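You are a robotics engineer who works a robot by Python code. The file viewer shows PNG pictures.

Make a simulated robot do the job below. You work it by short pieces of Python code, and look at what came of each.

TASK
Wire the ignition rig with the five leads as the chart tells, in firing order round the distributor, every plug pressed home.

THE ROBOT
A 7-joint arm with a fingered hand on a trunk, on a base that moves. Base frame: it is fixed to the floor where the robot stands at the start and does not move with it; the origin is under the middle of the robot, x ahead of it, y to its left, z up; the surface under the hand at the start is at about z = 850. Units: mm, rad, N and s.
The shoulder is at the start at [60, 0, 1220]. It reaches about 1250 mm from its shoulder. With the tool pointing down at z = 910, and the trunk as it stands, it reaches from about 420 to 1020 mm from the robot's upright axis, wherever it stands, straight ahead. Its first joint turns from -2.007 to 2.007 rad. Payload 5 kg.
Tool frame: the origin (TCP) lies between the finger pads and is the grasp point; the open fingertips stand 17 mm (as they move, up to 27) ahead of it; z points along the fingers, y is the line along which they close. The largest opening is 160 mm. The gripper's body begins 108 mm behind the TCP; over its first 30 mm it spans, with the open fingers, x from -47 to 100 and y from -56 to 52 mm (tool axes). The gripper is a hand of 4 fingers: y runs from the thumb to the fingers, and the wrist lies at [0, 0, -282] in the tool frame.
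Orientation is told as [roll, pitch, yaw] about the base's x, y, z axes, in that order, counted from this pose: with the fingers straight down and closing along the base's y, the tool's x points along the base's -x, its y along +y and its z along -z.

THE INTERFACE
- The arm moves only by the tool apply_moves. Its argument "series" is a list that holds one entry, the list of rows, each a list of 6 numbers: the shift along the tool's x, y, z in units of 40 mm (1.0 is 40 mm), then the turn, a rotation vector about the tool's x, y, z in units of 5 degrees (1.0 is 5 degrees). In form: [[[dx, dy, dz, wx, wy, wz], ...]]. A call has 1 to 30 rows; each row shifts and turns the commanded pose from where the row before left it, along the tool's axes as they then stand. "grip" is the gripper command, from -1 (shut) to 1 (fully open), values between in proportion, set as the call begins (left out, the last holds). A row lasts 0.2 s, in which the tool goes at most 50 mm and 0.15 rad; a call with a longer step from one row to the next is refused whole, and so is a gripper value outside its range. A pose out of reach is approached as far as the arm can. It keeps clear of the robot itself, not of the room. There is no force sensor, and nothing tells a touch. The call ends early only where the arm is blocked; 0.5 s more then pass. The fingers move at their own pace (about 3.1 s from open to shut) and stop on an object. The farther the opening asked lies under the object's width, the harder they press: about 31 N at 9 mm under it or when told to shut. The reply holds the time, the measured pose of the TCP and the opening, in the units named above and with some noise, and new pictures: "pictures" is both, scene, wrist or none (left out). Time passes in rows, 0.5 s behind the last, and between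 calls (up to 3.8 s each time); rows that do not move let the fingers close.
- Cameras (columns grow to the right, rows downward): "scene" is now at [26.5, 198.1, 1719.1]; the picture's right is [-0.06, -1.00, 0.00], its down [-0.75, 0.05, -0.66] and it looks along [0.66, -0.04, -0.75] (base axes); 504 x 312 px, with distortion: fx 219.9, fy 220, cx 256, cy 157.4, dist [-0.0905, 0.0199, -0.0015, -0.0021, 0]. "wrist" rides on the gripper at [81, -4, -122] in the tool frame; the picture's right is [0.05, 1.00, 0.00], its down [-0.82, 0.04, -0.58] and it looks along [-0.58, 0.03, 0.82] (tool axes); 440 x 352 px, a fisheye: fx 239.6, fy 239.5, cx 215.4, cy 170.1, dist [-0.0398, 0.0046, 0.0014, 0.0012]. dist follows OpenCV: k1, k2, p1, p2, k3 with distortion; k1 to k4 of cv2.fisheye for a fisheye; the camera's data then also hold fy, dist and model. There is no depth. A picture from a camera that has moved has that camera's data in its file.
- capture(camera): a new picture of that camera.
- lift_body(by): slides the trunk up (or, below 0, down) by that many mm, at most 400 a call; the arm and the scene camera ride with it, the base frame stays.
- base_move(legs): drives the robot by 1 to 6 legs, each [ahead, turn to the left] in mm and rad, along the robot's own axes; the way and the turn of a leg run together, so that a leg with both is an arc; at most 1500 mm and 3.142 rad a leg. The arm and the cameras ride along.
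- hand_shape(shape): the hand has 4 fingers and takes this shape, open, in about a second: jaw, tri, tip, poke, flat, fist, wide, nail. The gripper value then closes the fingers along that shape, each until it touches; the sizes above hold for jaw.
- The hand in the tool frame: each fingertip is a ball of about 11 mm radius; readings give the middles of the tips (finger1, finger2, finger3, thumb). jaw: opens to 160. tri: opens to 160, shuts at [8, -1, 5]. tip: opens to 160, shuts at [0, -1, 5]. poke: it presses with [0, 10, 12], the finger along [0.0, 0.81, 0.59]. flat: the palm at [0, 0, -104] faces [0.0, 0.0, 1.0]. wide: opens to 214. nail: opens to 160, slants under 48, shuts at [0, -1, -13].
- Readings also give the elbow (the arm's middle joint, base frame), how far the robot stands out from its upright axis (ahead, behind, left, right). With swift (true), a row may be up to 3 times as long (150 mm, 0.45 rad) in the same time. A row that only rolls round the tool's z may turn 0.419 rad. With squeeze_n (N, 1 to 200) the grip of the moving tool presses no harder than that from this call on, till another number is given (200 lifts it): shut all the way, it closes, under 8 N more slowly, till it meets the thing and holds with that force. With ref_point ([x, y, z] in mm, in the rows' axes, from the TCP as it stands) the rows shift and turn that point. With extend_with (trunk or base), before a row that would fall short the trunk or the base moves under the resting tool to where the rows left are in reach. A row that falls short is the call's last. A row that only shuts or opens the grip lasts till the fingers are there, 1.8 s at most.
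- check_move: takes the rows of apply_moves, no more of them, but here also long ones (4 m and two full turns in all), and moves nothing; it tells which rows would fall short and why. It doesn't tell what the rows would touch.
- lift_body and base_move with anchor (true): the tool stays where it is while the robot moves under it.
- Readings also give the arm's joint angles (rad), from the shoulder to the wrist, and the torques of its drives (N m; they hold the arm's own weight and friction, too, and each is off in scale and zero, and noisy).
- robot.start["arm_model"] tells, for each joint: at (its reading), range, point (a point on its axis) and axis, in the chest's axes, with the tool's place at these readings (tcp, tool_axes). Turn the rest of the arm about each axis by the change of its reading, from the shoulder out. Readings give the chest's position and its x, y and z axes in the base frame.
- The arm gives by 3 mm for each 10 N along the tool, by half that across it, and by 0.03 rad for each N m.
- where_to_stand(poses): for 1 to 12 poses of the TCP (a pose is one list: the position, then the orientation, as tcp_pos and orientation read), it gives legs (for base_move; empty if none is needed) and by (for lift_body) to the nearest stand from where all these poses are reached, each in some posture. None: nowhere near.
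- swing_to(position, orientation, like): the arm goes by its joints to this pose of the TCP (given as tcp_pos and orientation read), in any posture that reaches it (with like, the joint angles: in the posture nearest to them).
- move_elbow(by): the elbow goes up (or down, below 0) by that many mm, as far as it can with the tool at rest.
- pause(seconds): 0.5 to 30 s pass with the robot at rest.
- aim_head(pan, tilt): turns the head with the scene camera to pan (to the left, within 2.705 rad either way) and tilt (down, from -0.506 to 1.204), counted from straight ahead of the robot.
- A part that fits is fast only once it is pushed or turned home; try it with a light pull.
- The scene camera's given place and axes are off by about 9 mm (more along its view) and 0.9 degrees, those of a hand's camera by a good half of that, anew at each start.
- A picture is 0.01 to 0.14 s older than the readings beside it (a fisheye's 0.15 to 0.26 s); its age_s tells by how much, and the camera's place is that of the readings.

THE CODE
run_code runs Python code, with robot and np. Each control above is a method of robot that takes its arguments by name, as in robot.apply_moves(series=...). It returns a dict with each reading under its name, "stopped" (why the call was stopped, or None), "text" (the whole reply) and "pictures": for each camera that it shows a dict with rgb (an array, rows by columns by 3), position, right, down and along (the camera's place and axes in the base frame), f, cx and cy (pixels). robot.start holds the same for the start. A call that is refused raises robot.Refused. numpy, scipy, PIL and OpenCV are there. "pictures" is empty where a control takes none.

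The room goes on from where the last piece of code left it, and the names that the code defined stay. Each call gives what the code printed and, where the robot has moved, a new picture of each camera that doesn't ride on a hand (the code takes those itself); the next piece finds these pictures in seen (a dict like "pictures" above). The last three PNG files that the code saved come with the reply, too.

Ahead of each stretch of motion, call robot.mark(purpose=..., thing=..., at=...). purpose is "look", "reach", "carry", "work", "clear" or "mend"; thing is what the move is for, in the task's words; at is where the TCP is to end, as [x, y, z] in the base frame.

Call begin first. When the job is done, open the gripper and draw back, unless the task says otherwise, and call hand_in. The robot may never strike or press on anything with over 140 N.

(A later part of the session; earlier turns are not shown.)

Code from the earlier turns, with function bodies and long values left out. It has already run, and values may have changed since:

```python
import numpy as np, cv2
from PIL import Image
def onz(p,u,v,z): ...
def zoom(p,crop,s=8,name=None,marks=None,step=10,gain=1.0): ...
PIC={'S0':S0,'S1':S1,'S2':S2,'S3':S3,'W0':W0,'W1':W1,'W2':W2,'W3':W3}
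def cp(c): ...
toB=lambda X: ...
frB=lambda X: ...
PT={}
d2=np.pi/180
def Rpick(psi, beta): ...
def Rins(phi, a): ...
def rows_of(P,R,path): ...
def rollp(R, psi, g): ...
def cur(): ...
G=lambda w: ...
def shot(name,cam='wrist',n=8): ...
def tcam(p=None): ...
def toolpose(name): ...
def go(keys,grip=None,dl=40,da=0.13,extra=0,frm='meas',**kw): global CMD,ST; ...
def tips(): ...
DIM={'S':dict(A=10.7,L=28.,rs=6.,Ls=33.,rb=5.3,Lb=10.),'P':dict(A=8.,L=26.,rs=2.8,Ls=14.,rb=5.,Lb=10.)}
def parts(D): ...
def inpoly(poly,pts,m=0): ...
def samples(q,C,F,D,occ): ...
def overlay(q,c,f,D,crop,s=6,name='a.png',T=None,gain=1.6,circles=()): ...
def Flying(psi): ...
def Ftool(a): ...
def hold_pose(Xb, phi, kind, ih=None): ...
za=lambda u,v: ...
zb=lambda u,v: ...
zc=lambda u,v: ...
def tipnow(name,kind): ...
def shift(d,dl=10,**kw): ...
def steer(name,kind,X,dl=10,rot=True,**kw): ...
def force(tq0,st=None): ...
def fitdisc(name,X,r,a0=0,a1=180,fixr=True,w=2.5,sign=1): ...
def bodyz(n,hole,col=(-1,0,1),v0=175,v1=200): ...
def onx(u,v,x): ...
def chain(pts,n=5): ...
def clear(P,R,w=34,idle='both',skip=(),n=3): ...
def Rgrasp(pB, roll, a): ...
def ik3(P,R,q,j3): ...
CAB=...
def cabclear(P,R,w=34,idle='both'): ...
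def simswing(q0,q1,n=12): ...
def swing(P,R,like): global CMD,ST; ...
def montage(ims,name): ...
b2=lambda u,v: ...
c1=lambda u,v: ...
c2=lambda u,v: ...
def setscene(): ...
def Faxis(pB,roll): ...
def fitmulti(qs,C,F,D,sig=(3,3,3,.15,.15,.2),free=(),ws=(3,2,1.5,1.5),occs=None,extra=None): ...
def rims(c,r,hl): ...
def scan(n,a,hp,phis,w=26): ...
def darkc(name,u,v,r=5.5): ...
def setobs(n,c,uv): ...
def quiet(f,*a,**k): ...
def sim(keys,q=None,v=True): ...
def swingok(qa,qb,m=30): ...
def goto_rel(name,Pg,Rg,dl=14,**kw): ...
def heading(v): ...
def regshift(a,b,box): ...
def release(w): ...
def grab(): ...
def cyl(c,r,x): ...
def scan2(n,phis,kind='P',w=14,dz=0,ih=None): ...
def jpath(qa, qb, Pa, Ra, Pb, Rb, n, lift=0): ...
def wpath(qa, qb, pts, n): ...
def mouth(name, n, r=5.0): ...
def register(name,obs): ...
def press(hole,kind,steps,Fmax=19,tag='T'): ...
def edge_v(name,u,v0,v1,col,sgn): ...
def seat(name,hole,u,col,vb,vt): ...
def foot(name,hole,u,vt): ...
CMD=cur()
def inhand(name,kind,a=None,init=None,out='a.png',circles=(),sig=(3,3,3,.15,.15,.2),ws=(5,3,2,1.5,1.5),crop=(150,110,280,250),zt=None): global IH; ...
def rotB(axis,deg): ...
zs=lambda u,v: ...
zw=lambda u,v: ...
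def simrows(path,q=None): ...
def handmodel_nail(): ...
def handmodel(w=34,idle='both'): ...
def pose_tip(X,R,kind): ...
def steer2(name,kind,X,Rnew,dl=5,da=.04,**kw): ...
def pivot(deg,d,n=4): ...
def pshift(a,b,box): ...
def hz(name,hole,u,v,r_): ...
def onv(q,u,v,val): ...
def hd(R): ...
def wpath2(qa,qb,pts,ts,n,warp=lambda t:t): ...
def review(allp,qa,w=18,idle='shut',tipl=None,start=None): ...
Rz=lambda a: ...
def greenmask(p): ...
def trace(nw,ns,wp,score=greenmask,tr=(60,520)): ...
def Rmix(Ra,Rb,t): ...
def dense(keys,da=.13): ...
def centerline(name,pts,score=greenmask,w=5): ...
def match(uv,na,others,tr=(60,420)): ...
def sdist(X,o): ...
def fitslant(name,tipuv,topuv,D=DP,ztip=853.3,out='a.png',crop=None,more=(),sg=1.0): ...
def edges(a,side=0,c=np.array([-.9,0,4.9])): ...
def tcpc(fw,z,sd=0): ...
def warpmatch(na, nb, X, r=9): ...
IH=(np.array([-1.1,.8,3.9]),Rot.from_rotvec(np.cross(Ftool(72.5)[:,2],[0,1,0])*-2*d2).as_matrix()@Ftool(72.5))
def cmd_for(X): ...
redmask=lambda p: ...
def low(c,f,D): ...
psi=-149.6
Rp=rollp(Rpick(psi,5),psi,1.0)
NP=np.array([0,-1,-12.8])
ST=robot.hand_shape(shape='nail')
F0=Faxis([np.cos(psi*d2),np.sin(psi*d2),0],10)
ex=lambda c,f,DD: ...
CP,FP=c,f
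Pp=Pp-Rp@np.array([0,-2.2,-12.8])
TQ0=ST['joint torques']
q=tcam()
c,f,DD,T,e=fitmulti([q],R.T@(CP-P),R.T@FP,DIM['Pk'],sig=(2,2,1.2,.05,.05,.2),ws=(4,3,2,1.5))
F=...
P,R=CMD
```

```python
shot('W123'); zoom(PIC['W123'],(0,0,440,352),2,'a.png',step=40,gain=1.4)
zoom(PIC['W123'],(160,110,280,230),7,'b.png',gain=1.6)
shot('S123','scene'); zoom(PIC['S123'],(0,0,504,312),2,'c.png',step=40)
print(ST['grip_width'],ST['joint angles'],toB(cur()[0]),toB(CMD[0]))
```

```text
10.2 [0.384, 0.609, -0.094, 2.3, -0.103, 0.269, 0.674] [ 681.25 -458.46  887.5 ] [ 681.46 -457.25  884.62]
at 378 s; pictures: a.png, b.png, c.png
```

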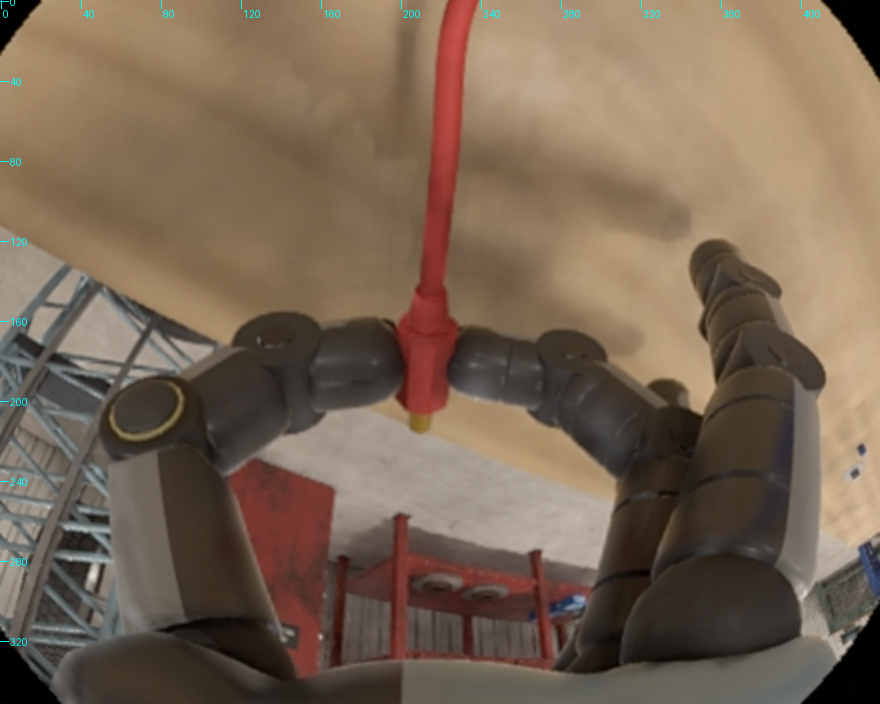

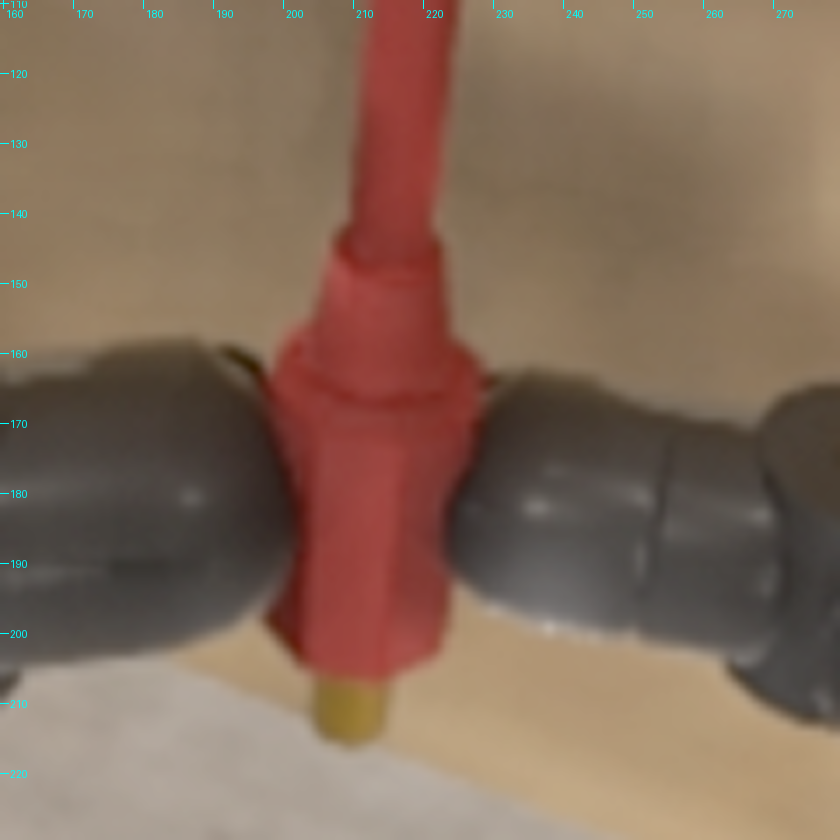

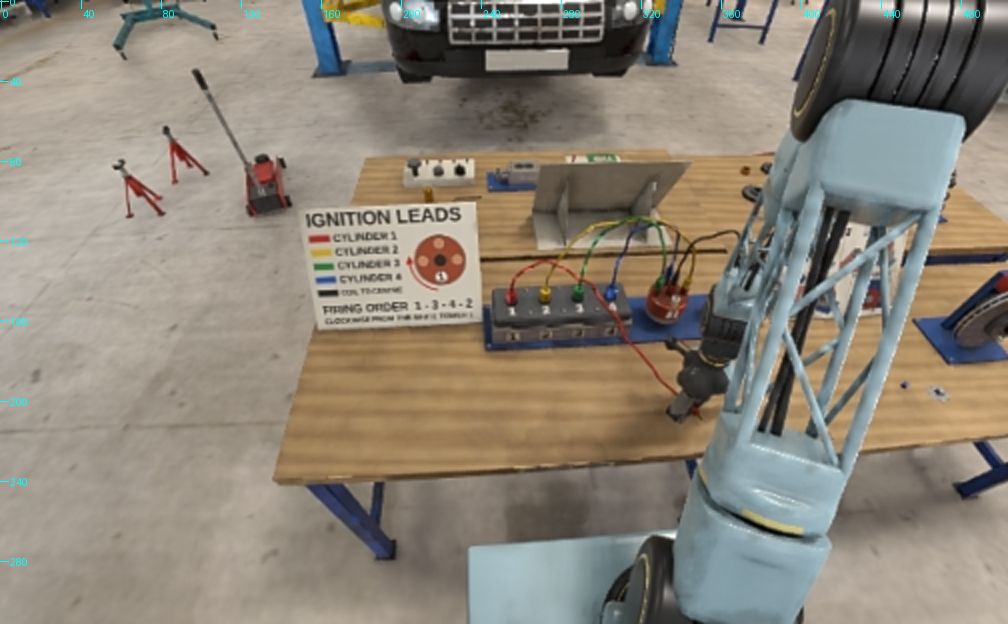

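```python
IH0=IH
inhand('W123','P',init=IH0,zt=-12.5,out='a.png',crop=(170,130,250,230)); IHP=IH
inhand('W123','Pk',init=(np.array([0,-1.5,-11.]),IH0[1]),zt=-12.5,out='b.png',crop=(170,130,250,230)); IHK=IH
CABred=CAB.pop('red',None)
qa=np.array(ST['joint angles'])
Pg,Rg=hold_pose(toB(PT['t1'])+[0,0,8],-10,'Pk',IHK)
print(toB(Pg),hd(Rg))
for j3 in [-.3,-.1,0,.1,.3]:
    qb,e=ik3(Pg,Rg,[0.3,0.9,0,2.2,-0.2,-1.6,1.4],j3); print(j3,qb.round(2),e)
print([ (j['range']) for j in robot.start['arm_model']['joints']] if 'joints' in robot.start['arm_model'] else robot.start['arm_model'])
print(clear(Pg,Rg,10,'both',n=6),cabclear(Pg,Rg,10,'both'))
```

```text
in hand: centre [-4.6  -0.69 -6.29] a 87.8 side -1.4 pinch in plug [ 6.02 -0.42 -4.83] tip [-33.32  -1.41  -5.17] res 0.1 | tipB [ 652.59 -474.59  894.47] axisB [-0.87 -0.49  0.05]
in hand: centre [ -1.44  -0.78 -10.4 ] a 84.8 side -1.1 pinch in plug [ 1.98 -0.03 -1.62] tip [-30.07  -1.36  -7.81] res 0.11 | tipB [ 655.59 -472.84  896.82] axisB [-0.87 -0.49 -0.  ]
[ 944.4  -485.89 1004.57] (-10, 85)
-0.3 [ 0.2   0.95 -0.3   2.29 -0.22 -1.6   1.77] 1.692957003239614e-06
-0.1 [ 0.39  0.91 -0.1   2.29 -0.28 -1.56  1.61] 1.3699701272460988e-07
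0 [ 0.49  0.91  0.    2.29 -0.31 -1.54  1.53] 6.656361034575334e-07
0.1 [ 0.58  0.91  0.1   2.29 -0.34 -1.51  1.46] 4.398917951495322e-06
0.3 [ 0.77  0.95  0.3   2.29 -0.39 -1.45  1.3 ] 1.1355112343326824e-07
{'at': [-0.5784, 0.32236, 0.35064, 1.85773, -0.13177, 0.98384, -0.58521], 'range': [[-1.95477, 1.95477], [-0.31416, 2.70526], [-2.56563, 2.56563], [0.03491, 2.56563], [-2.86234, 2.86234], [-2.00713, 2.00713], [-3.00197, 3.00197]], 'point': [[59.9, -0.3, -99.9], [59.9, -0.3, 0.1], [99.7, 25.6, 142.1], [216.5, 119.6, 460.7], [302.1, 238.6, 414.8], [446.3, 456.0, 241.3], [446.3, 456.0, 171.3]], 'axis': [[0.0, 0.0002, -1.0], [-0.5467, 0.8373, 0.0002], [0.2653, 0.173, 0.9485], [-0.7863, 0.6082, 0.109], [0.4601, 0.6941, -0.5536], [-0.8337, 0.5523, -0.0004], [0.0005, 0.0, -1.0]], 'slides': [False, False, False, False, False, False, False], 'tcp': [446.4, 456.0, -40.4], 'tool_axes': [[-1.0, -0.0001, -0.0005], [-0.0001, 1.0, 0.0], [0.0005, 0.0, -1.0]]}
[(15.5, 'th', 'pL'), (17.3, 'thtip', 'pL'), (19.7, 'thtip', 'pC'), (23.6, 'th', 'pC'), (24.3, 'f2tip', 'pC'), (24.8, 'f2', 'pR')] (21.8, 'th', 'green')
at 378 s; pictures: a.png, b.png
```

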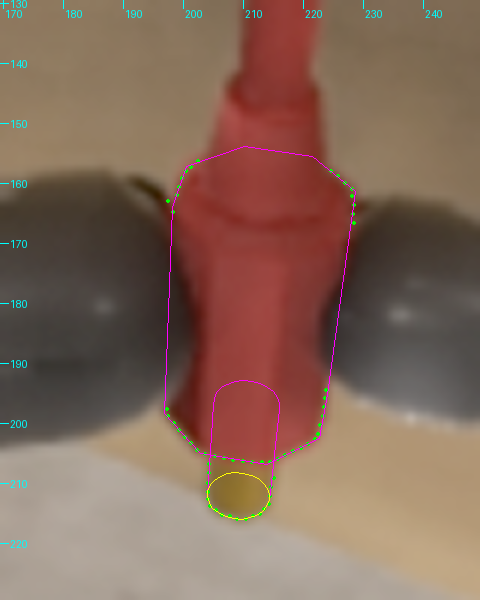

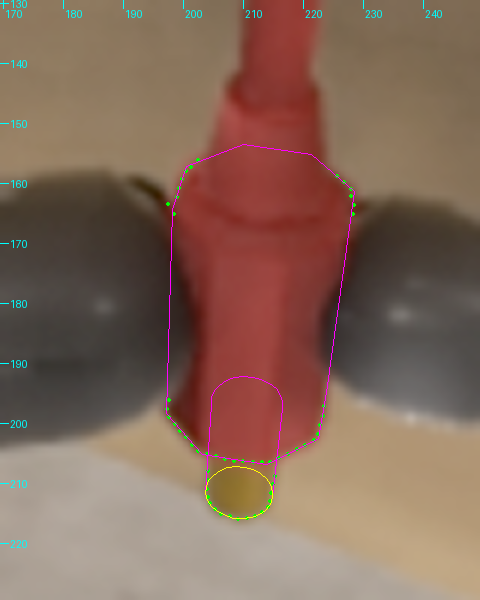

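```python
DIM['Pm']=dict(DIM['P'],A=8.2,rs=3.7)
inhand('W123','Pm',init=((IHP[0]+IHK[0])/2,IHK[1]),zt=-12.5,out='b.png',crop=(170,130,250,230)); IHM=IH
Pg,Rg=hold_pose(toB(PT['t1'])+[-3,0,9],-10,'Pm')
qb,e=ik3(Pg,Rg,[0.3,0.9,0,2.2,-0.2,-1.6,1.4],-.1); print(qb,toB(Pg))
qa,_=ik3(CMD[0],CMD[1],np.array(ST['joint angles']),ST['joint angles'][2])
pts=[CMD[0],frB([775,-470,950]),frB([875,-481,1008]),Pg]
path=wpath2(qa,qb,pts,[0,.33,.68,1],15)
tl=IH[0]+IH[1][:,2]*(27.5/2+15)
qe=review(path,qa,10,'both',tipl=tl)
for k in path:
    x=toB(k[1][:,0]); print(np.round(np.degrees(np.arctan2(x[1],x[0]))),np.round(np.degrees(np.arcsin(x[2]))),toB(k[1][:,1]))
```

```text
in hand: centre [-3.01 -0.75 -8.36] a 86.3 side -1.2 pinch in plug [ 3.93 -0.33 -3.27] tip [-31.69  -1.35  -6.5 ] res 0.1 | tipB [ 654.11 -473.74  895.66] axisB [-0.87 -0.49  0.02]
[ 0.4   0.92 -0.1   2.3  -0.29 -1.6   1.6 ] [ 939.5  -485.48 1007.53]
[ 700. -460.  898.] (-64, 6) 23 0.131 [ 0.37  0.57 -0.1   2.34 -0.08  0.14  0.7   0.  ] (42.7, 'f1', 'table') (179.8, 'cam', 'green') [ 671. -473.  904.]
[ 719. -462.  911.] (-40, 12) 23 0.128 [ 0.37  0.54 -0.1   2.38 -0.05  0.02  0.73  0.  ] (57.2, 'thtip', 'table') (171.4, 'cam', 'green') [ 689. -474.  914.]
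[ 737. -465.  924.] (-32, 18) 23 0.126 [ 0.39  0.52 -0.07  2.41 -0.03 -0.11  0.75  0.  ] (67.6, 'th', 'table') (158.9, 'f1', 'yellow') [ 707. -476.  924.]
[ 756. -468.  937.] (-27, 25) 23 0.123 [ 0.43  0.51 -0.03  2.44 -0.02 -0.23  0.78  0.  ] (76.7, 'th', 'table') (148.3, 'f1', 'yellow') [ 726. -477.  934.]
[ 776. -470.  951.] (-24, 31) 24 0.122 [ 0.48  0.5   0.03  2.46 -0.02 -0.35  0.82  0.  ] (86.7, 'th', 'table') (134.0, 'f1', 'yellow') [ 745. -478.  944.]
[ 796. -473.  964.] (-22, 37) 24 0.12 [ 0.53  0.51  0.08  2.47 -0.04 -0.47  0.87  0.  ] (97.4, 'th', 'table') (122.4, 'f1', 'yellow') [ 766. -480.  954.]
[ 816. -475.  977.] (-20, 43) 24 0.119 [ 0.57  0.52  0.12  2.47 -0.06 -0.59  0.93  0.  ] (107.0, 'f2tip', 'dist') (112.4, 'f1', 'yellow') [ 787. -481.  964.]
[ 835. -477.  989.] (-19, 49) 23 0.117 [ 0.6   0.54  0.15  2.47 -0.09 -0.71  0.98  0.  ] (92.8, 'thtip', 'dist') (103.2, 'f1', 'yellow') [ 809. -483.  972.]
[ 854. -479.  999.] (-17, 54) 21 0.114 [ 0.64  0.58  0.18  2.47 -0.12 -0.83  1.03  0.  ] (78.9, 'thtip', 't1T') (94.8, 'f1', 'yellow') [ 829. -484.  979.]
[ 872. -481. 1007.] (-16, 60) 19 0.112 [ 0.66  0.62  0.21  2.46 -0.15 -0.95  1.08  0.  ] (66.4, 'thtip', 't1T') (84.6, 'f1', 'black') [ 849. -484.  984.]
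[ 888. -482. 1011.] (-15, 65) 16 0.11 [ 0.69  0.67  0.23  2.44 -0.19 -1.06  1.13  0.  ] (56.3, 'thtip', 't1T') (75.1, 'f1', 'black') [ 867. -485.  986.]
[ 902. -483. 1013.] (-14, 70) 14 0.11 [ 0.72  0.74  0.25  2.41 -0.23 -1.17  1.18  0.  ] (47.9, 'thtip', 't1T') (61.6, 'th', 'green') [ 884. -485.  986.]
[ 915. -484. 1012.] (-12, 75) 13 0.111 [ 0.74  0.8   0.27  2.38 -0.28 -1.28  1.22  0.  ] (40.7, 'thtip', 't1T') (48.9, 'th', 'green') [ 900. -484.  983.]
[ 927. -485. 1010.] (-11, 81) 13 0.114 [ 0.76  0.88  0.29  2.34 -0.33 -1.39  1.25  0.  ] (32.2, 'th', 'pL') (37.0, 'th', 'green') [ 916. -484.  980.]
[ 940. -485. 1008.] (-10, 86) 12 0.119 [ 0.78  0.96  0.3   2.3  -0.4  -1.49  1.29  0.  ] (20.5, 'th', 'pL') (26.0, 'th', 'green') [ 931. -483.  976.]
28.0 -0.0 [ 0.47 -0.88  0.11]
26.0 5.0 [ 0.41 -0.89  0.19]
24.0 11.0 [ 0.35 -0.9   0.26]
23.0 16.0 [ 0.29 -0.91  0.31]
22.0 22.0 [ 0.22 -0.91  0.34]
21.0 29.0 [ 0.15 -0.92  0.36]
21.0 35.0 [ 0.08 -0.93  0.37]
21.0 41.0 [ 0.02 -0.93  0.36]
21.0 48.0 [-0.04 -0.94  0.34]
21.0 54.0 [-0.09 -0.95  0.3 ]
20.0 60.0 [-0.13 -0.96  0.26]
20.0 67.0 [-0.16 -0.97  0.21]
19.0 73.0 [-0.18 -0.97  0.15]
17.0 79.0 [-0.18 -0.98  0.09]
8.0 86.0 [-0.17 -0.98  0.02]
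at 378 s; pictures: b.png
```

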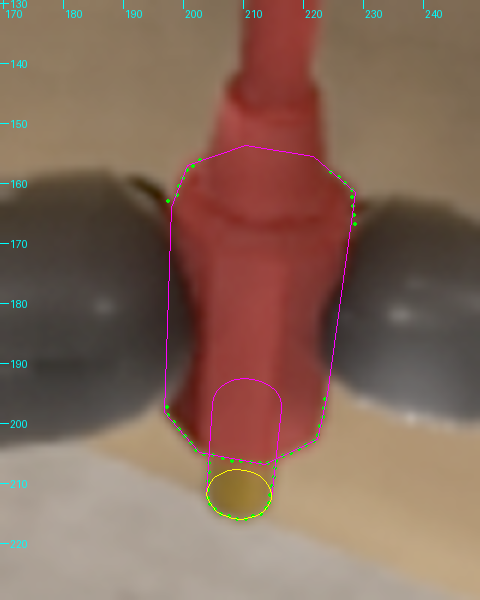

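```python
robot.mark(purpose="carry",thing="red lead's distributor plug to the white tower",at=list(map(float,Pg)))
go(path,frm='cmd',da=.149)
shot('W124',n=6); print(ST['joint angles'],ST['grip_width'])
inhand('W124','Pm',init=IHM,zt=-12.5,out='a.png',crop=(160,130,270,270),circles=[(PT['t1'],5),(PT['t1'],9)])
zoom(PIC['W124'],(0,0,440,352),2,'b.png',step=40,gain=1.4)
shot('S124','scene'); zoom(PIC['S124'],(220,80,420,230),5,'c.png',step=20)
```

```text
t 381.4 stop None tcpB [ 940.75 -484.7  1009.9 ] grip 9.7 q [0.78, 0.949, 0.302, 2.297, -0.394, -1.484, 1.295] tips [[29.8, 95.2, 4.2], [-1.0, 13.7, -11.7], [-30.2, 95.2, 3.7], [-0.3, -18.6, -15.1]] tq [-0.3, -33.83, 4.17, -2.41, -0.68, -1.67, -0.26]
   off aim [1.25 0.79 2.37] [-0.29 -0.05  0.21]
[0.78, 0.949, 0.302, 2.297, -0.394, -1.484, 1.295] 9.7
in hand: centre [ -1.31  -1.18 -10.05] a 86.7 side -1.3 pinch in plug [ 2.32 -0.54 -1.45] tip [-30.    -1.85  -8.4 ] res 0.11 | tipB [ 930.05 -481.57  980.93] axisB [-0.  0. -1.]
at 382 s; pictures: scene, a.png, b.png, c.png
```

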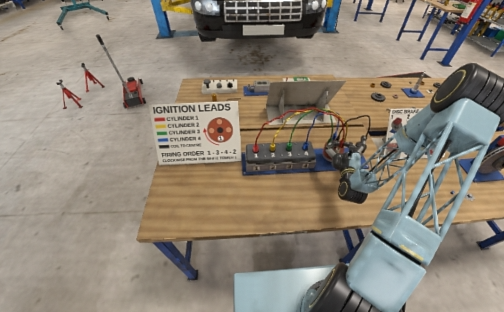

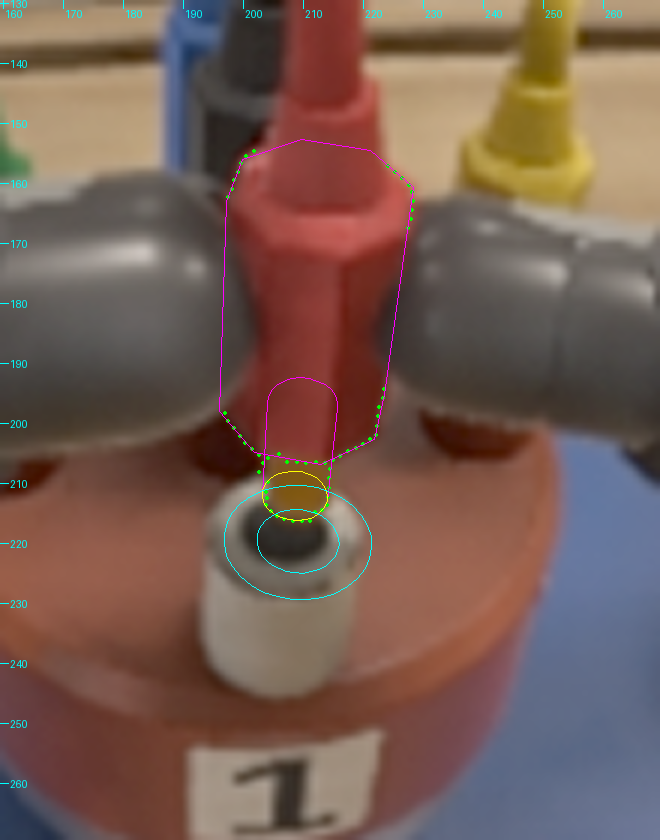

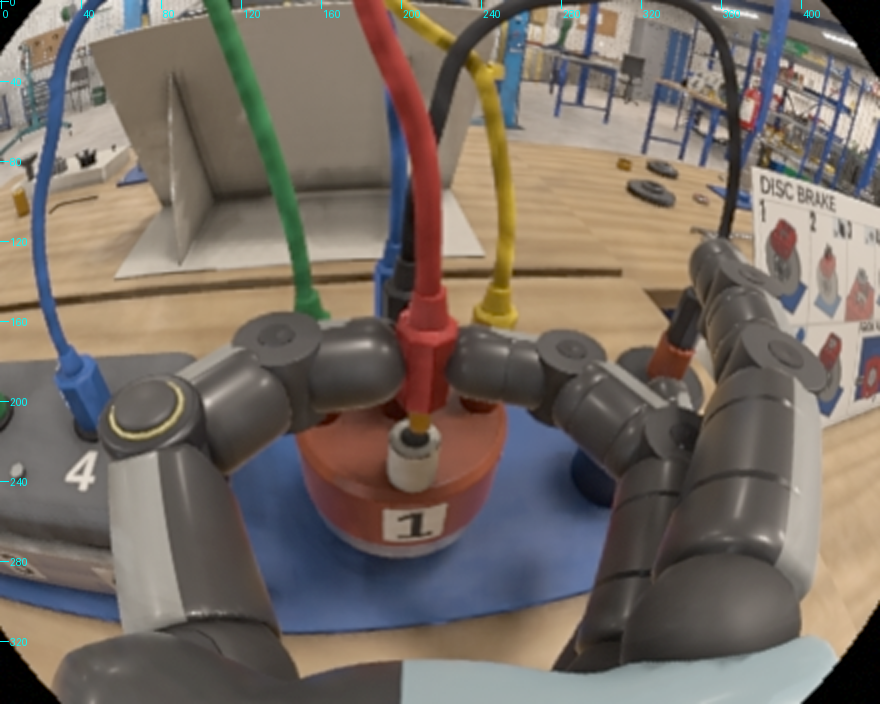

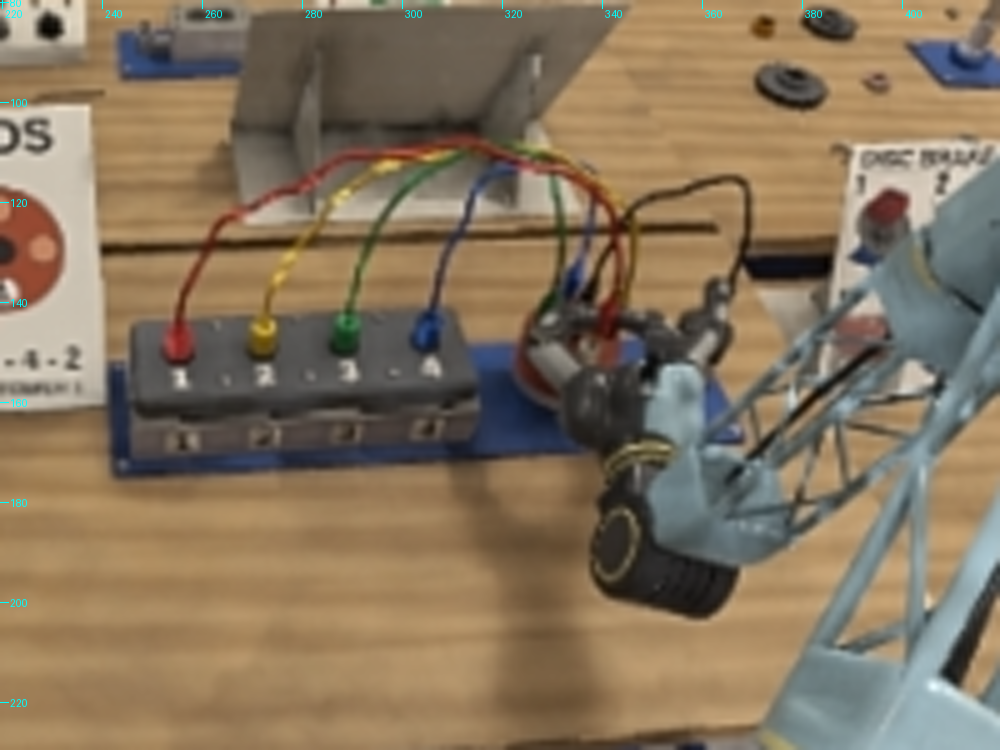

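```python
q=cp('W124')
X1,r1,e1=fitdisc('W124',onz(q,206.9,219,PT['t1'][2]),5.2,-10,190,fixr=False,w=2)
print(toB(X1),r1,e1, toB(PT['t1']))
X2,r2,e2=fitdisc('W124',X1,9.5,140,240,fixr=True,w=2,sign=-1);print(toB(X2),r2,e2)
P_,R_=toolpose('W124')
overlay(q,P_+R_@IH[0],R_@IH[1],DIM['Pm'],(185,195,235,250),14,'a.png',circles=[(X1,r1),(X1,9.5)],gain=1.3)
print(tipnow('W124','Pm'), toB(P_), toB(CMD[0]))
```

```text
[ 936.14 -481.94  967.3 ] 5.512417703933779 0.07299690029854172 [ 934.21 -483.31  967.3 ]
[ 936.12 -483.15  967.3 ] 9.499999956391166 0.35579762342878146
(array([1045.76,  -57.34,  980.93]), array([-0.01,  0.  , -1.  ])) [ 939.91 -484.65 1010.38] [ 939.5  -485.48 1007.53]
at 382 s; pictures: a.png
```

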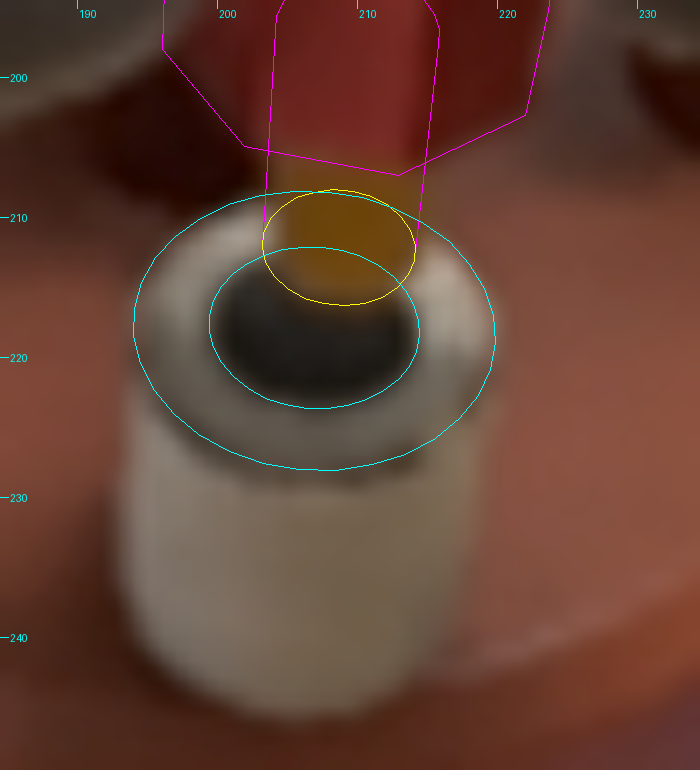

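```python
XM=onz(cp('W124'),206.9,218.3,PT['t1'][2]); print(toB(XM))
steer('W124','Pm',XM+frB([-0.8,0,3.5]),dl=6,rot=False)
shot('W125',n=6)
inhand('W125','Pm',init=IH,zt=-12.5,out='a.png',crop=(180,150,240,250),circles=[(XM,5.2),(XM,9.5)])
zoom(PIC['W125'],(185,190,235,245),14,'b.png',gain=1.3)
```

```text
[ 935.72 -481.8   967.3 ]
t 382.3 stop None tcpB [ 944.47 -486.92  998.7 ] grip 9.7 q [0.775, 0.976, 0.298, 2.276, -0.4, -1.491, 1.29] tips [[29.8, 95.2, 4.2], [-1.0, 13.7, -11.7], [-30.2, 95.2, 3.7], [-0.3, -18.6, -15.1]] tq [-0.5, -33.35, 5.11, -3.46, -0.66, -1.75, -0.13]
   off aim [ 0.1  -1.21  1.3 ] [-0.18 -0.    0.07]
in hand: centre [-1.49 -1.11 -9.72] a 87.4 side -1.0 pinch in plug [ 2.67 -0.5  -1.61] tip [-30.2   -1.61  -8.42] res 0.21 | tipB [ 934.39 -483.48  969.97] axisB [-0.02 -0.   -1.  ]
at 382 s; pictures: scene, a.png, b.png
```

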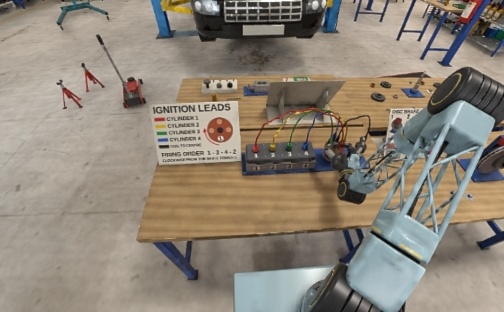

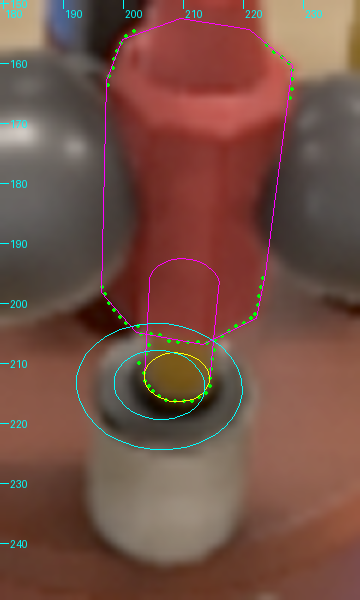

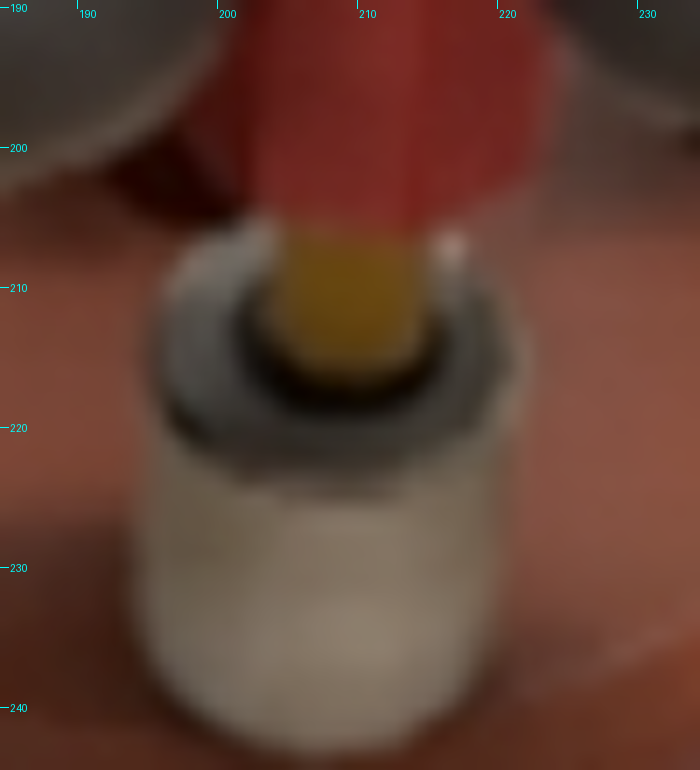

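```python
XM=onz(cp('W125'),208.7,213.3,PT['t1'][2]); t_,ax_=tipnow('W125','Pm'); d=toB(XM-t_); print(d)
TQ0=ST['joint torques']
robot.mark(purpose="work",thing="press the red plug home in the white tower",at=list(map(float,cur()[0]+frB([1,0,-18]))))
P_,R_=CMD
go([(P_+frB([d[0]*.75,d[1],-2.5]),R_,5),(P_+frB([d[0]*.75,d[1],-8]),R_,6)],frm='cmd')
shot('W126',n=6); print(force(TQ0), 'depth',PT['t1'][2]-tipnow('W126','Pm')[0][2])
zoom(PIC['W126'],(175,140,245,245),8,'b.png',gain=1.3)
```

```text
[ 1.46 -0.1  -2.67]
t 383.1 stop None tcpB [ 945.81 -485.88  992.5 ] grip 10.2 q [0.773, 0.99, 0.297, 2.267, -0.401, -1.492, 1.288] tips [[29.8, 95.2, 4.2], [-1.0, 13.7, -11.7], [-30.2, 95.2, 3.7], [-0.3, -18.6, -15.1]] tq [1.41, -32.05, 3.25, -2.09, 0.07, -0.54, -0.2]
   off aim [ 0.35 -0.07  3.1 ] [-0.06 -0.03  0.15]
[1.72 1.37 4.01] depth 3.875175204359266
at 383 s; pictures: scene, b.png
```

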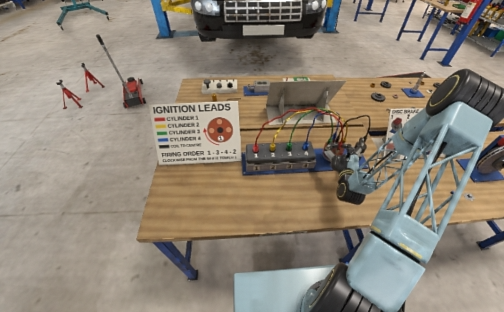

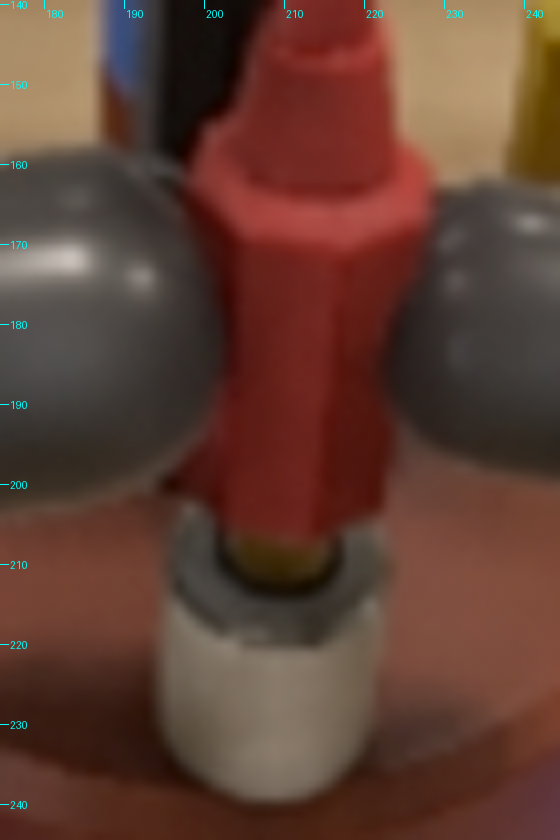

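```python
n=press('t1','Pm',[7,6,5,3],Fmax=19,tag='R')
ims=[zoom(PIC['R%d'%i],(180,140,240,245),5,gain=1.3) for i in range(n)]
Image.fromarray(np.hstack([np.array(i) for i in ims])).save('a.png')
print(ST['grip_width'])
```

```text
0 cmd 982.4 depth 8.0 F [-0.89  0.09 11.1 ] None
1 cmd 976.4 depth 13.7 F [-1.36  1.57 13.64] None
2 cmd 971.4 depth 14.4 F [-3.92  2.39 23.94] None
10.2
at 385 s; pictures: scene, a.png
```

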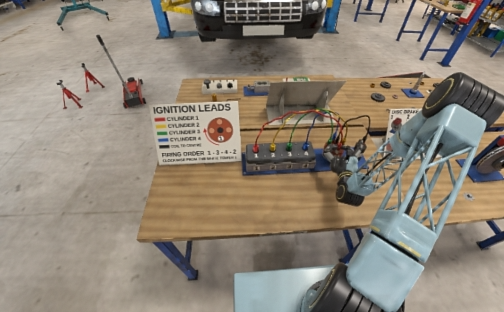

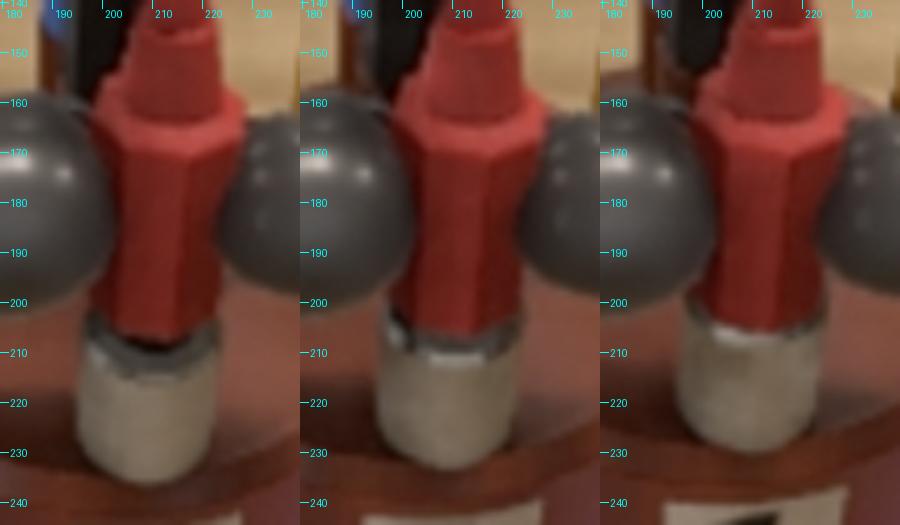

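```python
shot('W127',n=10)
ims=[zoom(PIC[k],(188,185,232,240),11,gain=1.5) for k in ['R1','W127']]
Image.fromarray(np.hstack([np.array(i) for i in ims])).save('a.png')
inhand('W127','Pm',init=IH,zt=-12.5,out='b.png',crop=(180,140,240,250),circles=[(XM,9.5)])
print(force(TQ0))
```

```text
in hand: centre [  0.96  -0.8  -11.64] a 88.3 side -1.6 pinch in plug [0.9  0.11 0.94] tip [-27.76  -1.62 -10.77] res 0.16 | tipB [ 933.25 -481.66  955.47] axisB [-0.03  0.01 -1.  ]
[-3.92  2.39 23.94]
at 385 s; pictures: a.png, b.png
```

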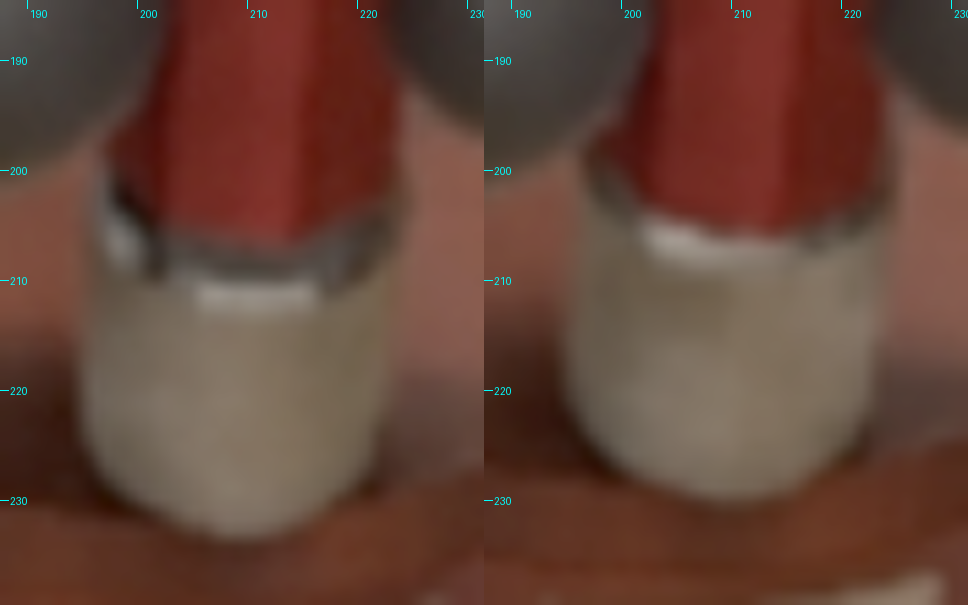

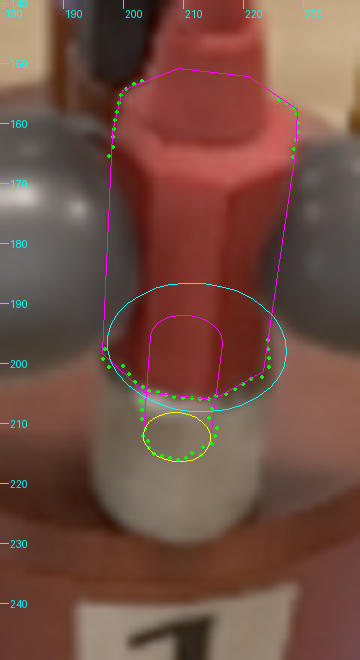

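```python
robot.mark(purpose="work",thing="light pull to check the red plug in the white tower",at=list(map(float,cur()[0]+np.array([0,0,3.]))))
shift([0,0,13.5],dl=7)
shot('W128',n=10); print(force(TQ0),ST['grip_width'])
ims=[zoom(PIC[k],(188,150,232,240),7,gain=1.5) for k in ['W127','W128']]
Image.fromarray(np.hstack([np.array(i) for i in ims])).save('a.png')
```

```text
t 385.9 stop None tcpB [ 944.24 -485.72  984.1 ] grip 10.1 q [0.764, 1.004, 0.286, 2.264, -0.401, -1.504, 1.288] tips [[29.8, 95.2, 4.2], [-0.5, 13.9, -13.2], [-30.2, 95.2, 3.7], [0.6, -17.3, -14.8]] tq [-0.08, -37.86, 5.96, -7.02, -1.27, -4.4, -0.2]
   off aim [-1.22  0.09 -0.8 ] [-0.06 -0.2   0.12]
[-1.22  1.35 -8.65] 10.1
at 386 s; pictures: scene, a.png
```

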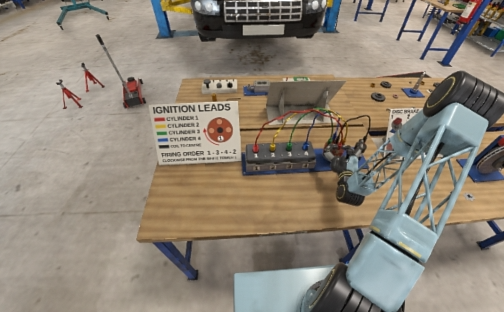

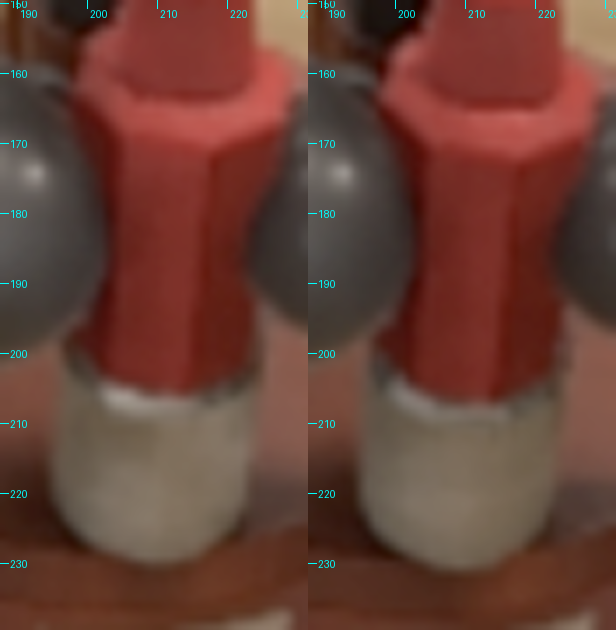

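```python
P0,R0=CMD; qa=np.array(ST['joint angles'])
Pa=P0-R0[:,2]*35+np.array([0,0,4.])
keys1=[(Pa,R0,18)]
Ra=Rins(-12,72); Rb=Rins(-14,58)
keys2=[(frB([850,-472,1015]),Ra,35),(frB([790,-466,1060]),Rb,35)]
pp=dense(keys1+keys2,da=.12)
review(pp,qa,24,'both')
print(robot.check_move(series=[rows_of(P0,R0,pp)])['text'])
```

```text
[ 928. -483.  988.] (-10, 86) 18 0.0 [ 0.77  1.    0.28  2.3  -0.42 -1.53  1.28  0.  ] (16.4, 'thtip', 't1T') (42.3, 'th', 'green') 
[ 911. -480.  991.] (-10, 86) 18 0.0 [ 0.78  0.99  0.27  2.34 -0.43 -1.56  1.27  0.  ] (29.1, 'thtip', 't1T') (57.2, 'th', 'green') 
[ 891. -477.  999.] (-11, 82) 22 0.084 [ 0.8   0.91  0.27  2.41 -0.39 -1.48  1.29  0.  ] (49.4, 'thtip', 't1T') (73.9, 'thtip', 'green') 
[ 870. -475. 1007.] (-11, 77) 22 0.084 [ 0.81  0.83  0.28  2.47 -0.36 -1.4   1.32  0.  ] (70.4, 'thtip', 't1T') (92.4, 'thtip', 'green') 
[ 850. -472. 1015.] (-12, 72) 22 0.084 [ 0.82  0.75  0.28  2.52 -0.32 -1.29  1.34  0.  ] (91.7, 'thtip', 't1T') (111.4, 'thtip', 'green') 
[ 830. -470. 1030.] (-13, 67) 25 0.082 [ 0.83  0.64  0.29  2.57 -0.3  -1.17  1.38  0.01] (116.2, 'thtip', 't1T') (127.2, 'th', 'green') 
[ 810. -468. 1045.] (-13, 63) 25 0.082 [ 0.84  0.53  0.29  2.57 -0.28 -1.03  1.42  0.1 ] (140.9, 'thtip', 't1T') (142.6, 'th', 'green') 
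[ 790. -466. 1060.] (-14, 58) 25 0.082 [ 0.85  0.41  0.3   2.57 -0.28 -0.87  1.47  0.17] (165.5, 'thtip', 't1T') (158.1, 'th', 'green') 
would fall short: row 6, 7, 8 (row 6: joint 4 at its end (1 is at the shoulder); short by 5.0 mm and 0.017 rad; the last pose is in reach with the trunk moved by -150.0 mm; with extend_with the robot looks for a place from which the rows are in reach)
fingertips at the last pose, as now bent (base frame): [[948.0, -191.0, 1085.0], [904.0, -116.0, 1069.0], [917.0, -196.0, 1034.0], [896.0, -85.0, 1070.0]]
at 386 s; pictures: scene
```

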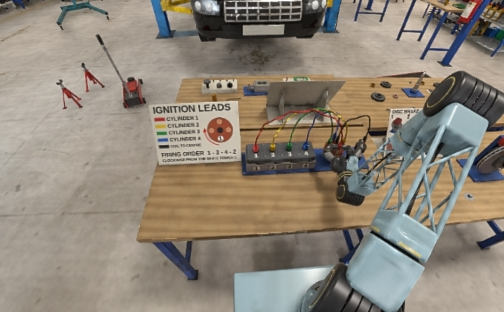

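```python
keys1=[(Pa,R0,18)]
keys2=[(frB([865,-484,998]),Rins(-6,83),35),(frB([810,-497,1008]),Rins(0,79),35)]
pp=dense(keys1+keys2,da=.12)
review(pp,qa,24,'both')
print(robot.check_move(series=[rows_of(P0,R0,pp)])['text'])
```

```text
[ 928. -483.  988.] (-10, 86) 18 0.0 [ 0.77  1.    0.28  2.3  -0.42 -1.53  1.28  0.  ] (16.4, 'thtip', 't1T') (42.3, 'th', 'green') 
[ 911. -480.  991.] (-10, 86) 18 0.0 [ 0.78  0.99  0.27  2.34 -0.43 -1.56  1.27  0.  ] (29.1, 'thtip', 't1T') (57.2, 'th', 'green') 
[ 888. -482.  995.] (-8, 85) 23 0.046 [ 0.81  0.96  0.24  2.38 -0.5  -1.54  1.3   0.  ] (47.7, 'thtip', 't1T') (79.2, 'thtip', 'green') 
[ 865. -484.  998.] (-6, 83) 23 0.046 [ 0.84  0.92  0.21  2.42 -0.58 -1.51  1.33  0.  ] (69.1, 'thtip', 't1T') (101.7, 'f1', 'black') 
[ 838. -491. 1003.] (-3, 81) 29 0.063 [ 0.88  0.88  0.16  2.45 -0.69 -1.47  1.36  0.  ] (95.9, 'thtip', 't1T') (120.3, 'f1', 'black') 
[ 810. -497. 1008.] (0, 79) 29 0.063 [ 0.92  0.84  0.11  2.47 -0.81 -1.43  1.39  0.  ] (116.3, 'f3', 'table') (140.1, 'f1', 'black') 
every row is in reach
fingertips at the last pose, as now bent (base frame): [[991.0, -203.0, 1039.0], [937.0, -139.0, 1012.0], [981.0, -208.0, 980.0], [922.0, -110.0, 1013.0]]
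at 386 s; pictures: scene
```

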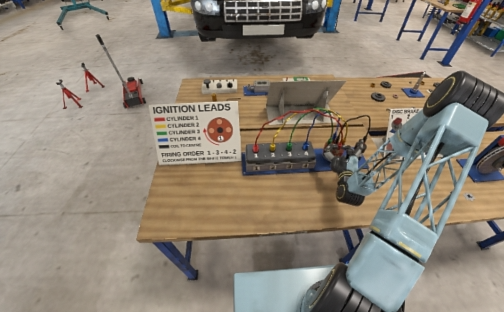

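```python
robot.mark(purpose="clear",thing="red lead's plug in the white tower",at=list(map(float,keys2[-1][0])))
release(26)
print(ST['grip_width'])
if ST['grip_width']>20:
    go(keys1+keys2[:1],frm='cmd',da=.12)
    go(keys2[1:],grip=1,frm='cmd',da=.12)
shot('W129',n=10); zoom(PIC['W129'],(0,0,440,352),2,'a.png',step=40,gain=1.3)
shot('S129','scene',n=10); zoom(PIC['S129'],(140,80,420,200),4,'b.png',step=20)
print(ST['grip_width'])
```

```text
t 387.5 stop None tcpB [ 945.12 -486.44  987.5 ] grip 26.7 q [0.764, 1.002, 0.286, 2.262, -0.401, -1.504, 1.29] tips [[29.8, 122.0, -13.0], [-0.5, 24.1, -10.9], [-30.0, 122.7, -13.1], [0.0, -25.8, -13.6]] tq [0.37, -33.72, 3.8, -2.39, -0.61, -1.64, -0.24]
   off aim [-0.34 -0.64  2.6 ] [-0.24 -0.01  0.09]
26.7
t 388.8 stop None tcpB [ 864.77 -484.16 1000.4 ] grip 25.7 q [0.848, 0.922, 0.213, 2.417, -0.578, -1.511, 1.325] tips [[29.8, 124.5, -14.5], [0.1, 23.9, -11.7], [-29.5, 125.0, -15.1], [0.0, -25.8, -13.6]] tq [-0.08, -29.85, 3.11, -1.4, -0.61, -1.62, -0.24]
   off aim [-0.23 -0.16  2.4 ] [ 0.13  0.19 -0.07]
t 389.7 stop None tcpB [ 809.28 -496.35 1009.9 ] grip 61.2 q [0.925, 0.836, 0.115, 2.473, -0.813, -1.428, 1.391] tips [[29.8, 124.5, -14.5], [-0.6, 46.7, 5.3], [-29.5, 125.0, -15.1], [0.0, -48.4, 2.4]] tq [-0.42, -28.9, 1.94, -0.92, -0.54, -1.77, -0.14]
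   off aim [-0.72  0.65  1.9 ] [ 0.03  0.13 -0.01]
61.2
at 391 s; pictures: scene, a.png, b.png
```

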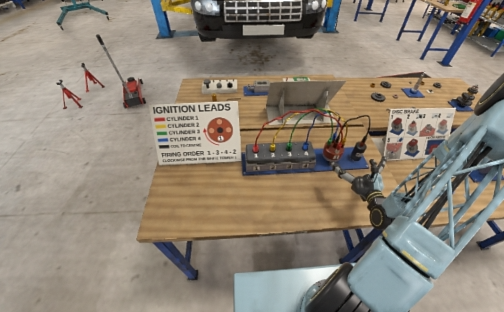

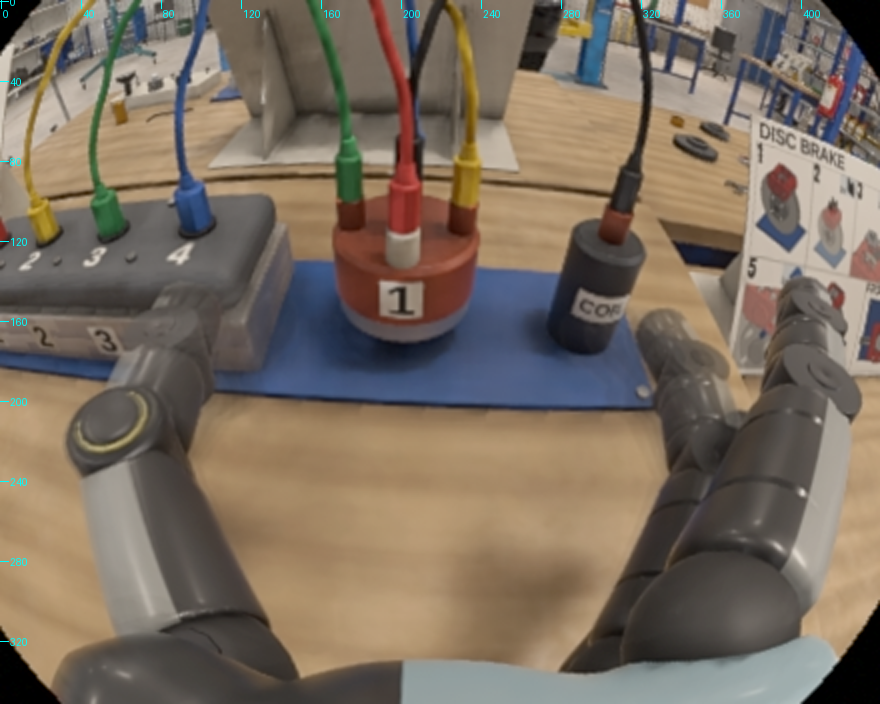

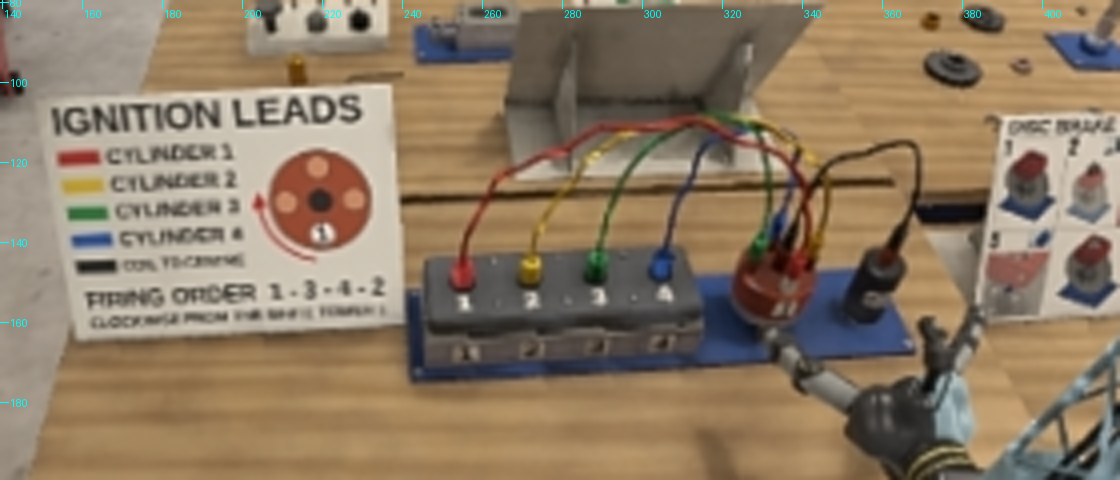

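```python
shot('W130',n=14)
zoom(PIC['W130'],(155,55,335,145),6,'a.png',step=20,gain=1.4)
zoom(PIC['W130'],(0,70,130,140),8,'b.png',step=20,gain=1.4)
shot('S130','scene',n=12)
print([k for k in PIC if k.startswith('S')])
A=robot.start['pictures']['scene']['rgb']
im=np.vstack([A,PIC['S130']['rgb']]); Image.fromarray(cv2.resize(im,None,fx=2,fy=2,interpolation=cv2.INTER_CUBIC)).save('c.png')
```

```text
['S0', 'S1', 'S2', 'S3', 'S5', 'S8', 'S13', 'S15', 'S18', 'S28', 'S33', 'S37', 'S47', 'S48', 'S49', 'S50', 'S51', 'S55', 'S58', 'S59', 'S61', 'S62', 'S68', 'S70', 'S74', 'S75', 'S76', 'S77', 'S78', 'S79', 'S86', 'S88', 'S91', 'S95', 'S96', 'S99', 'S107', 'S109', 'S112', 'S116', 'S118', 'S123', 'S124', 'S129', 'S130']
at 391 s; pictures: a.png, b.png, c.png
```

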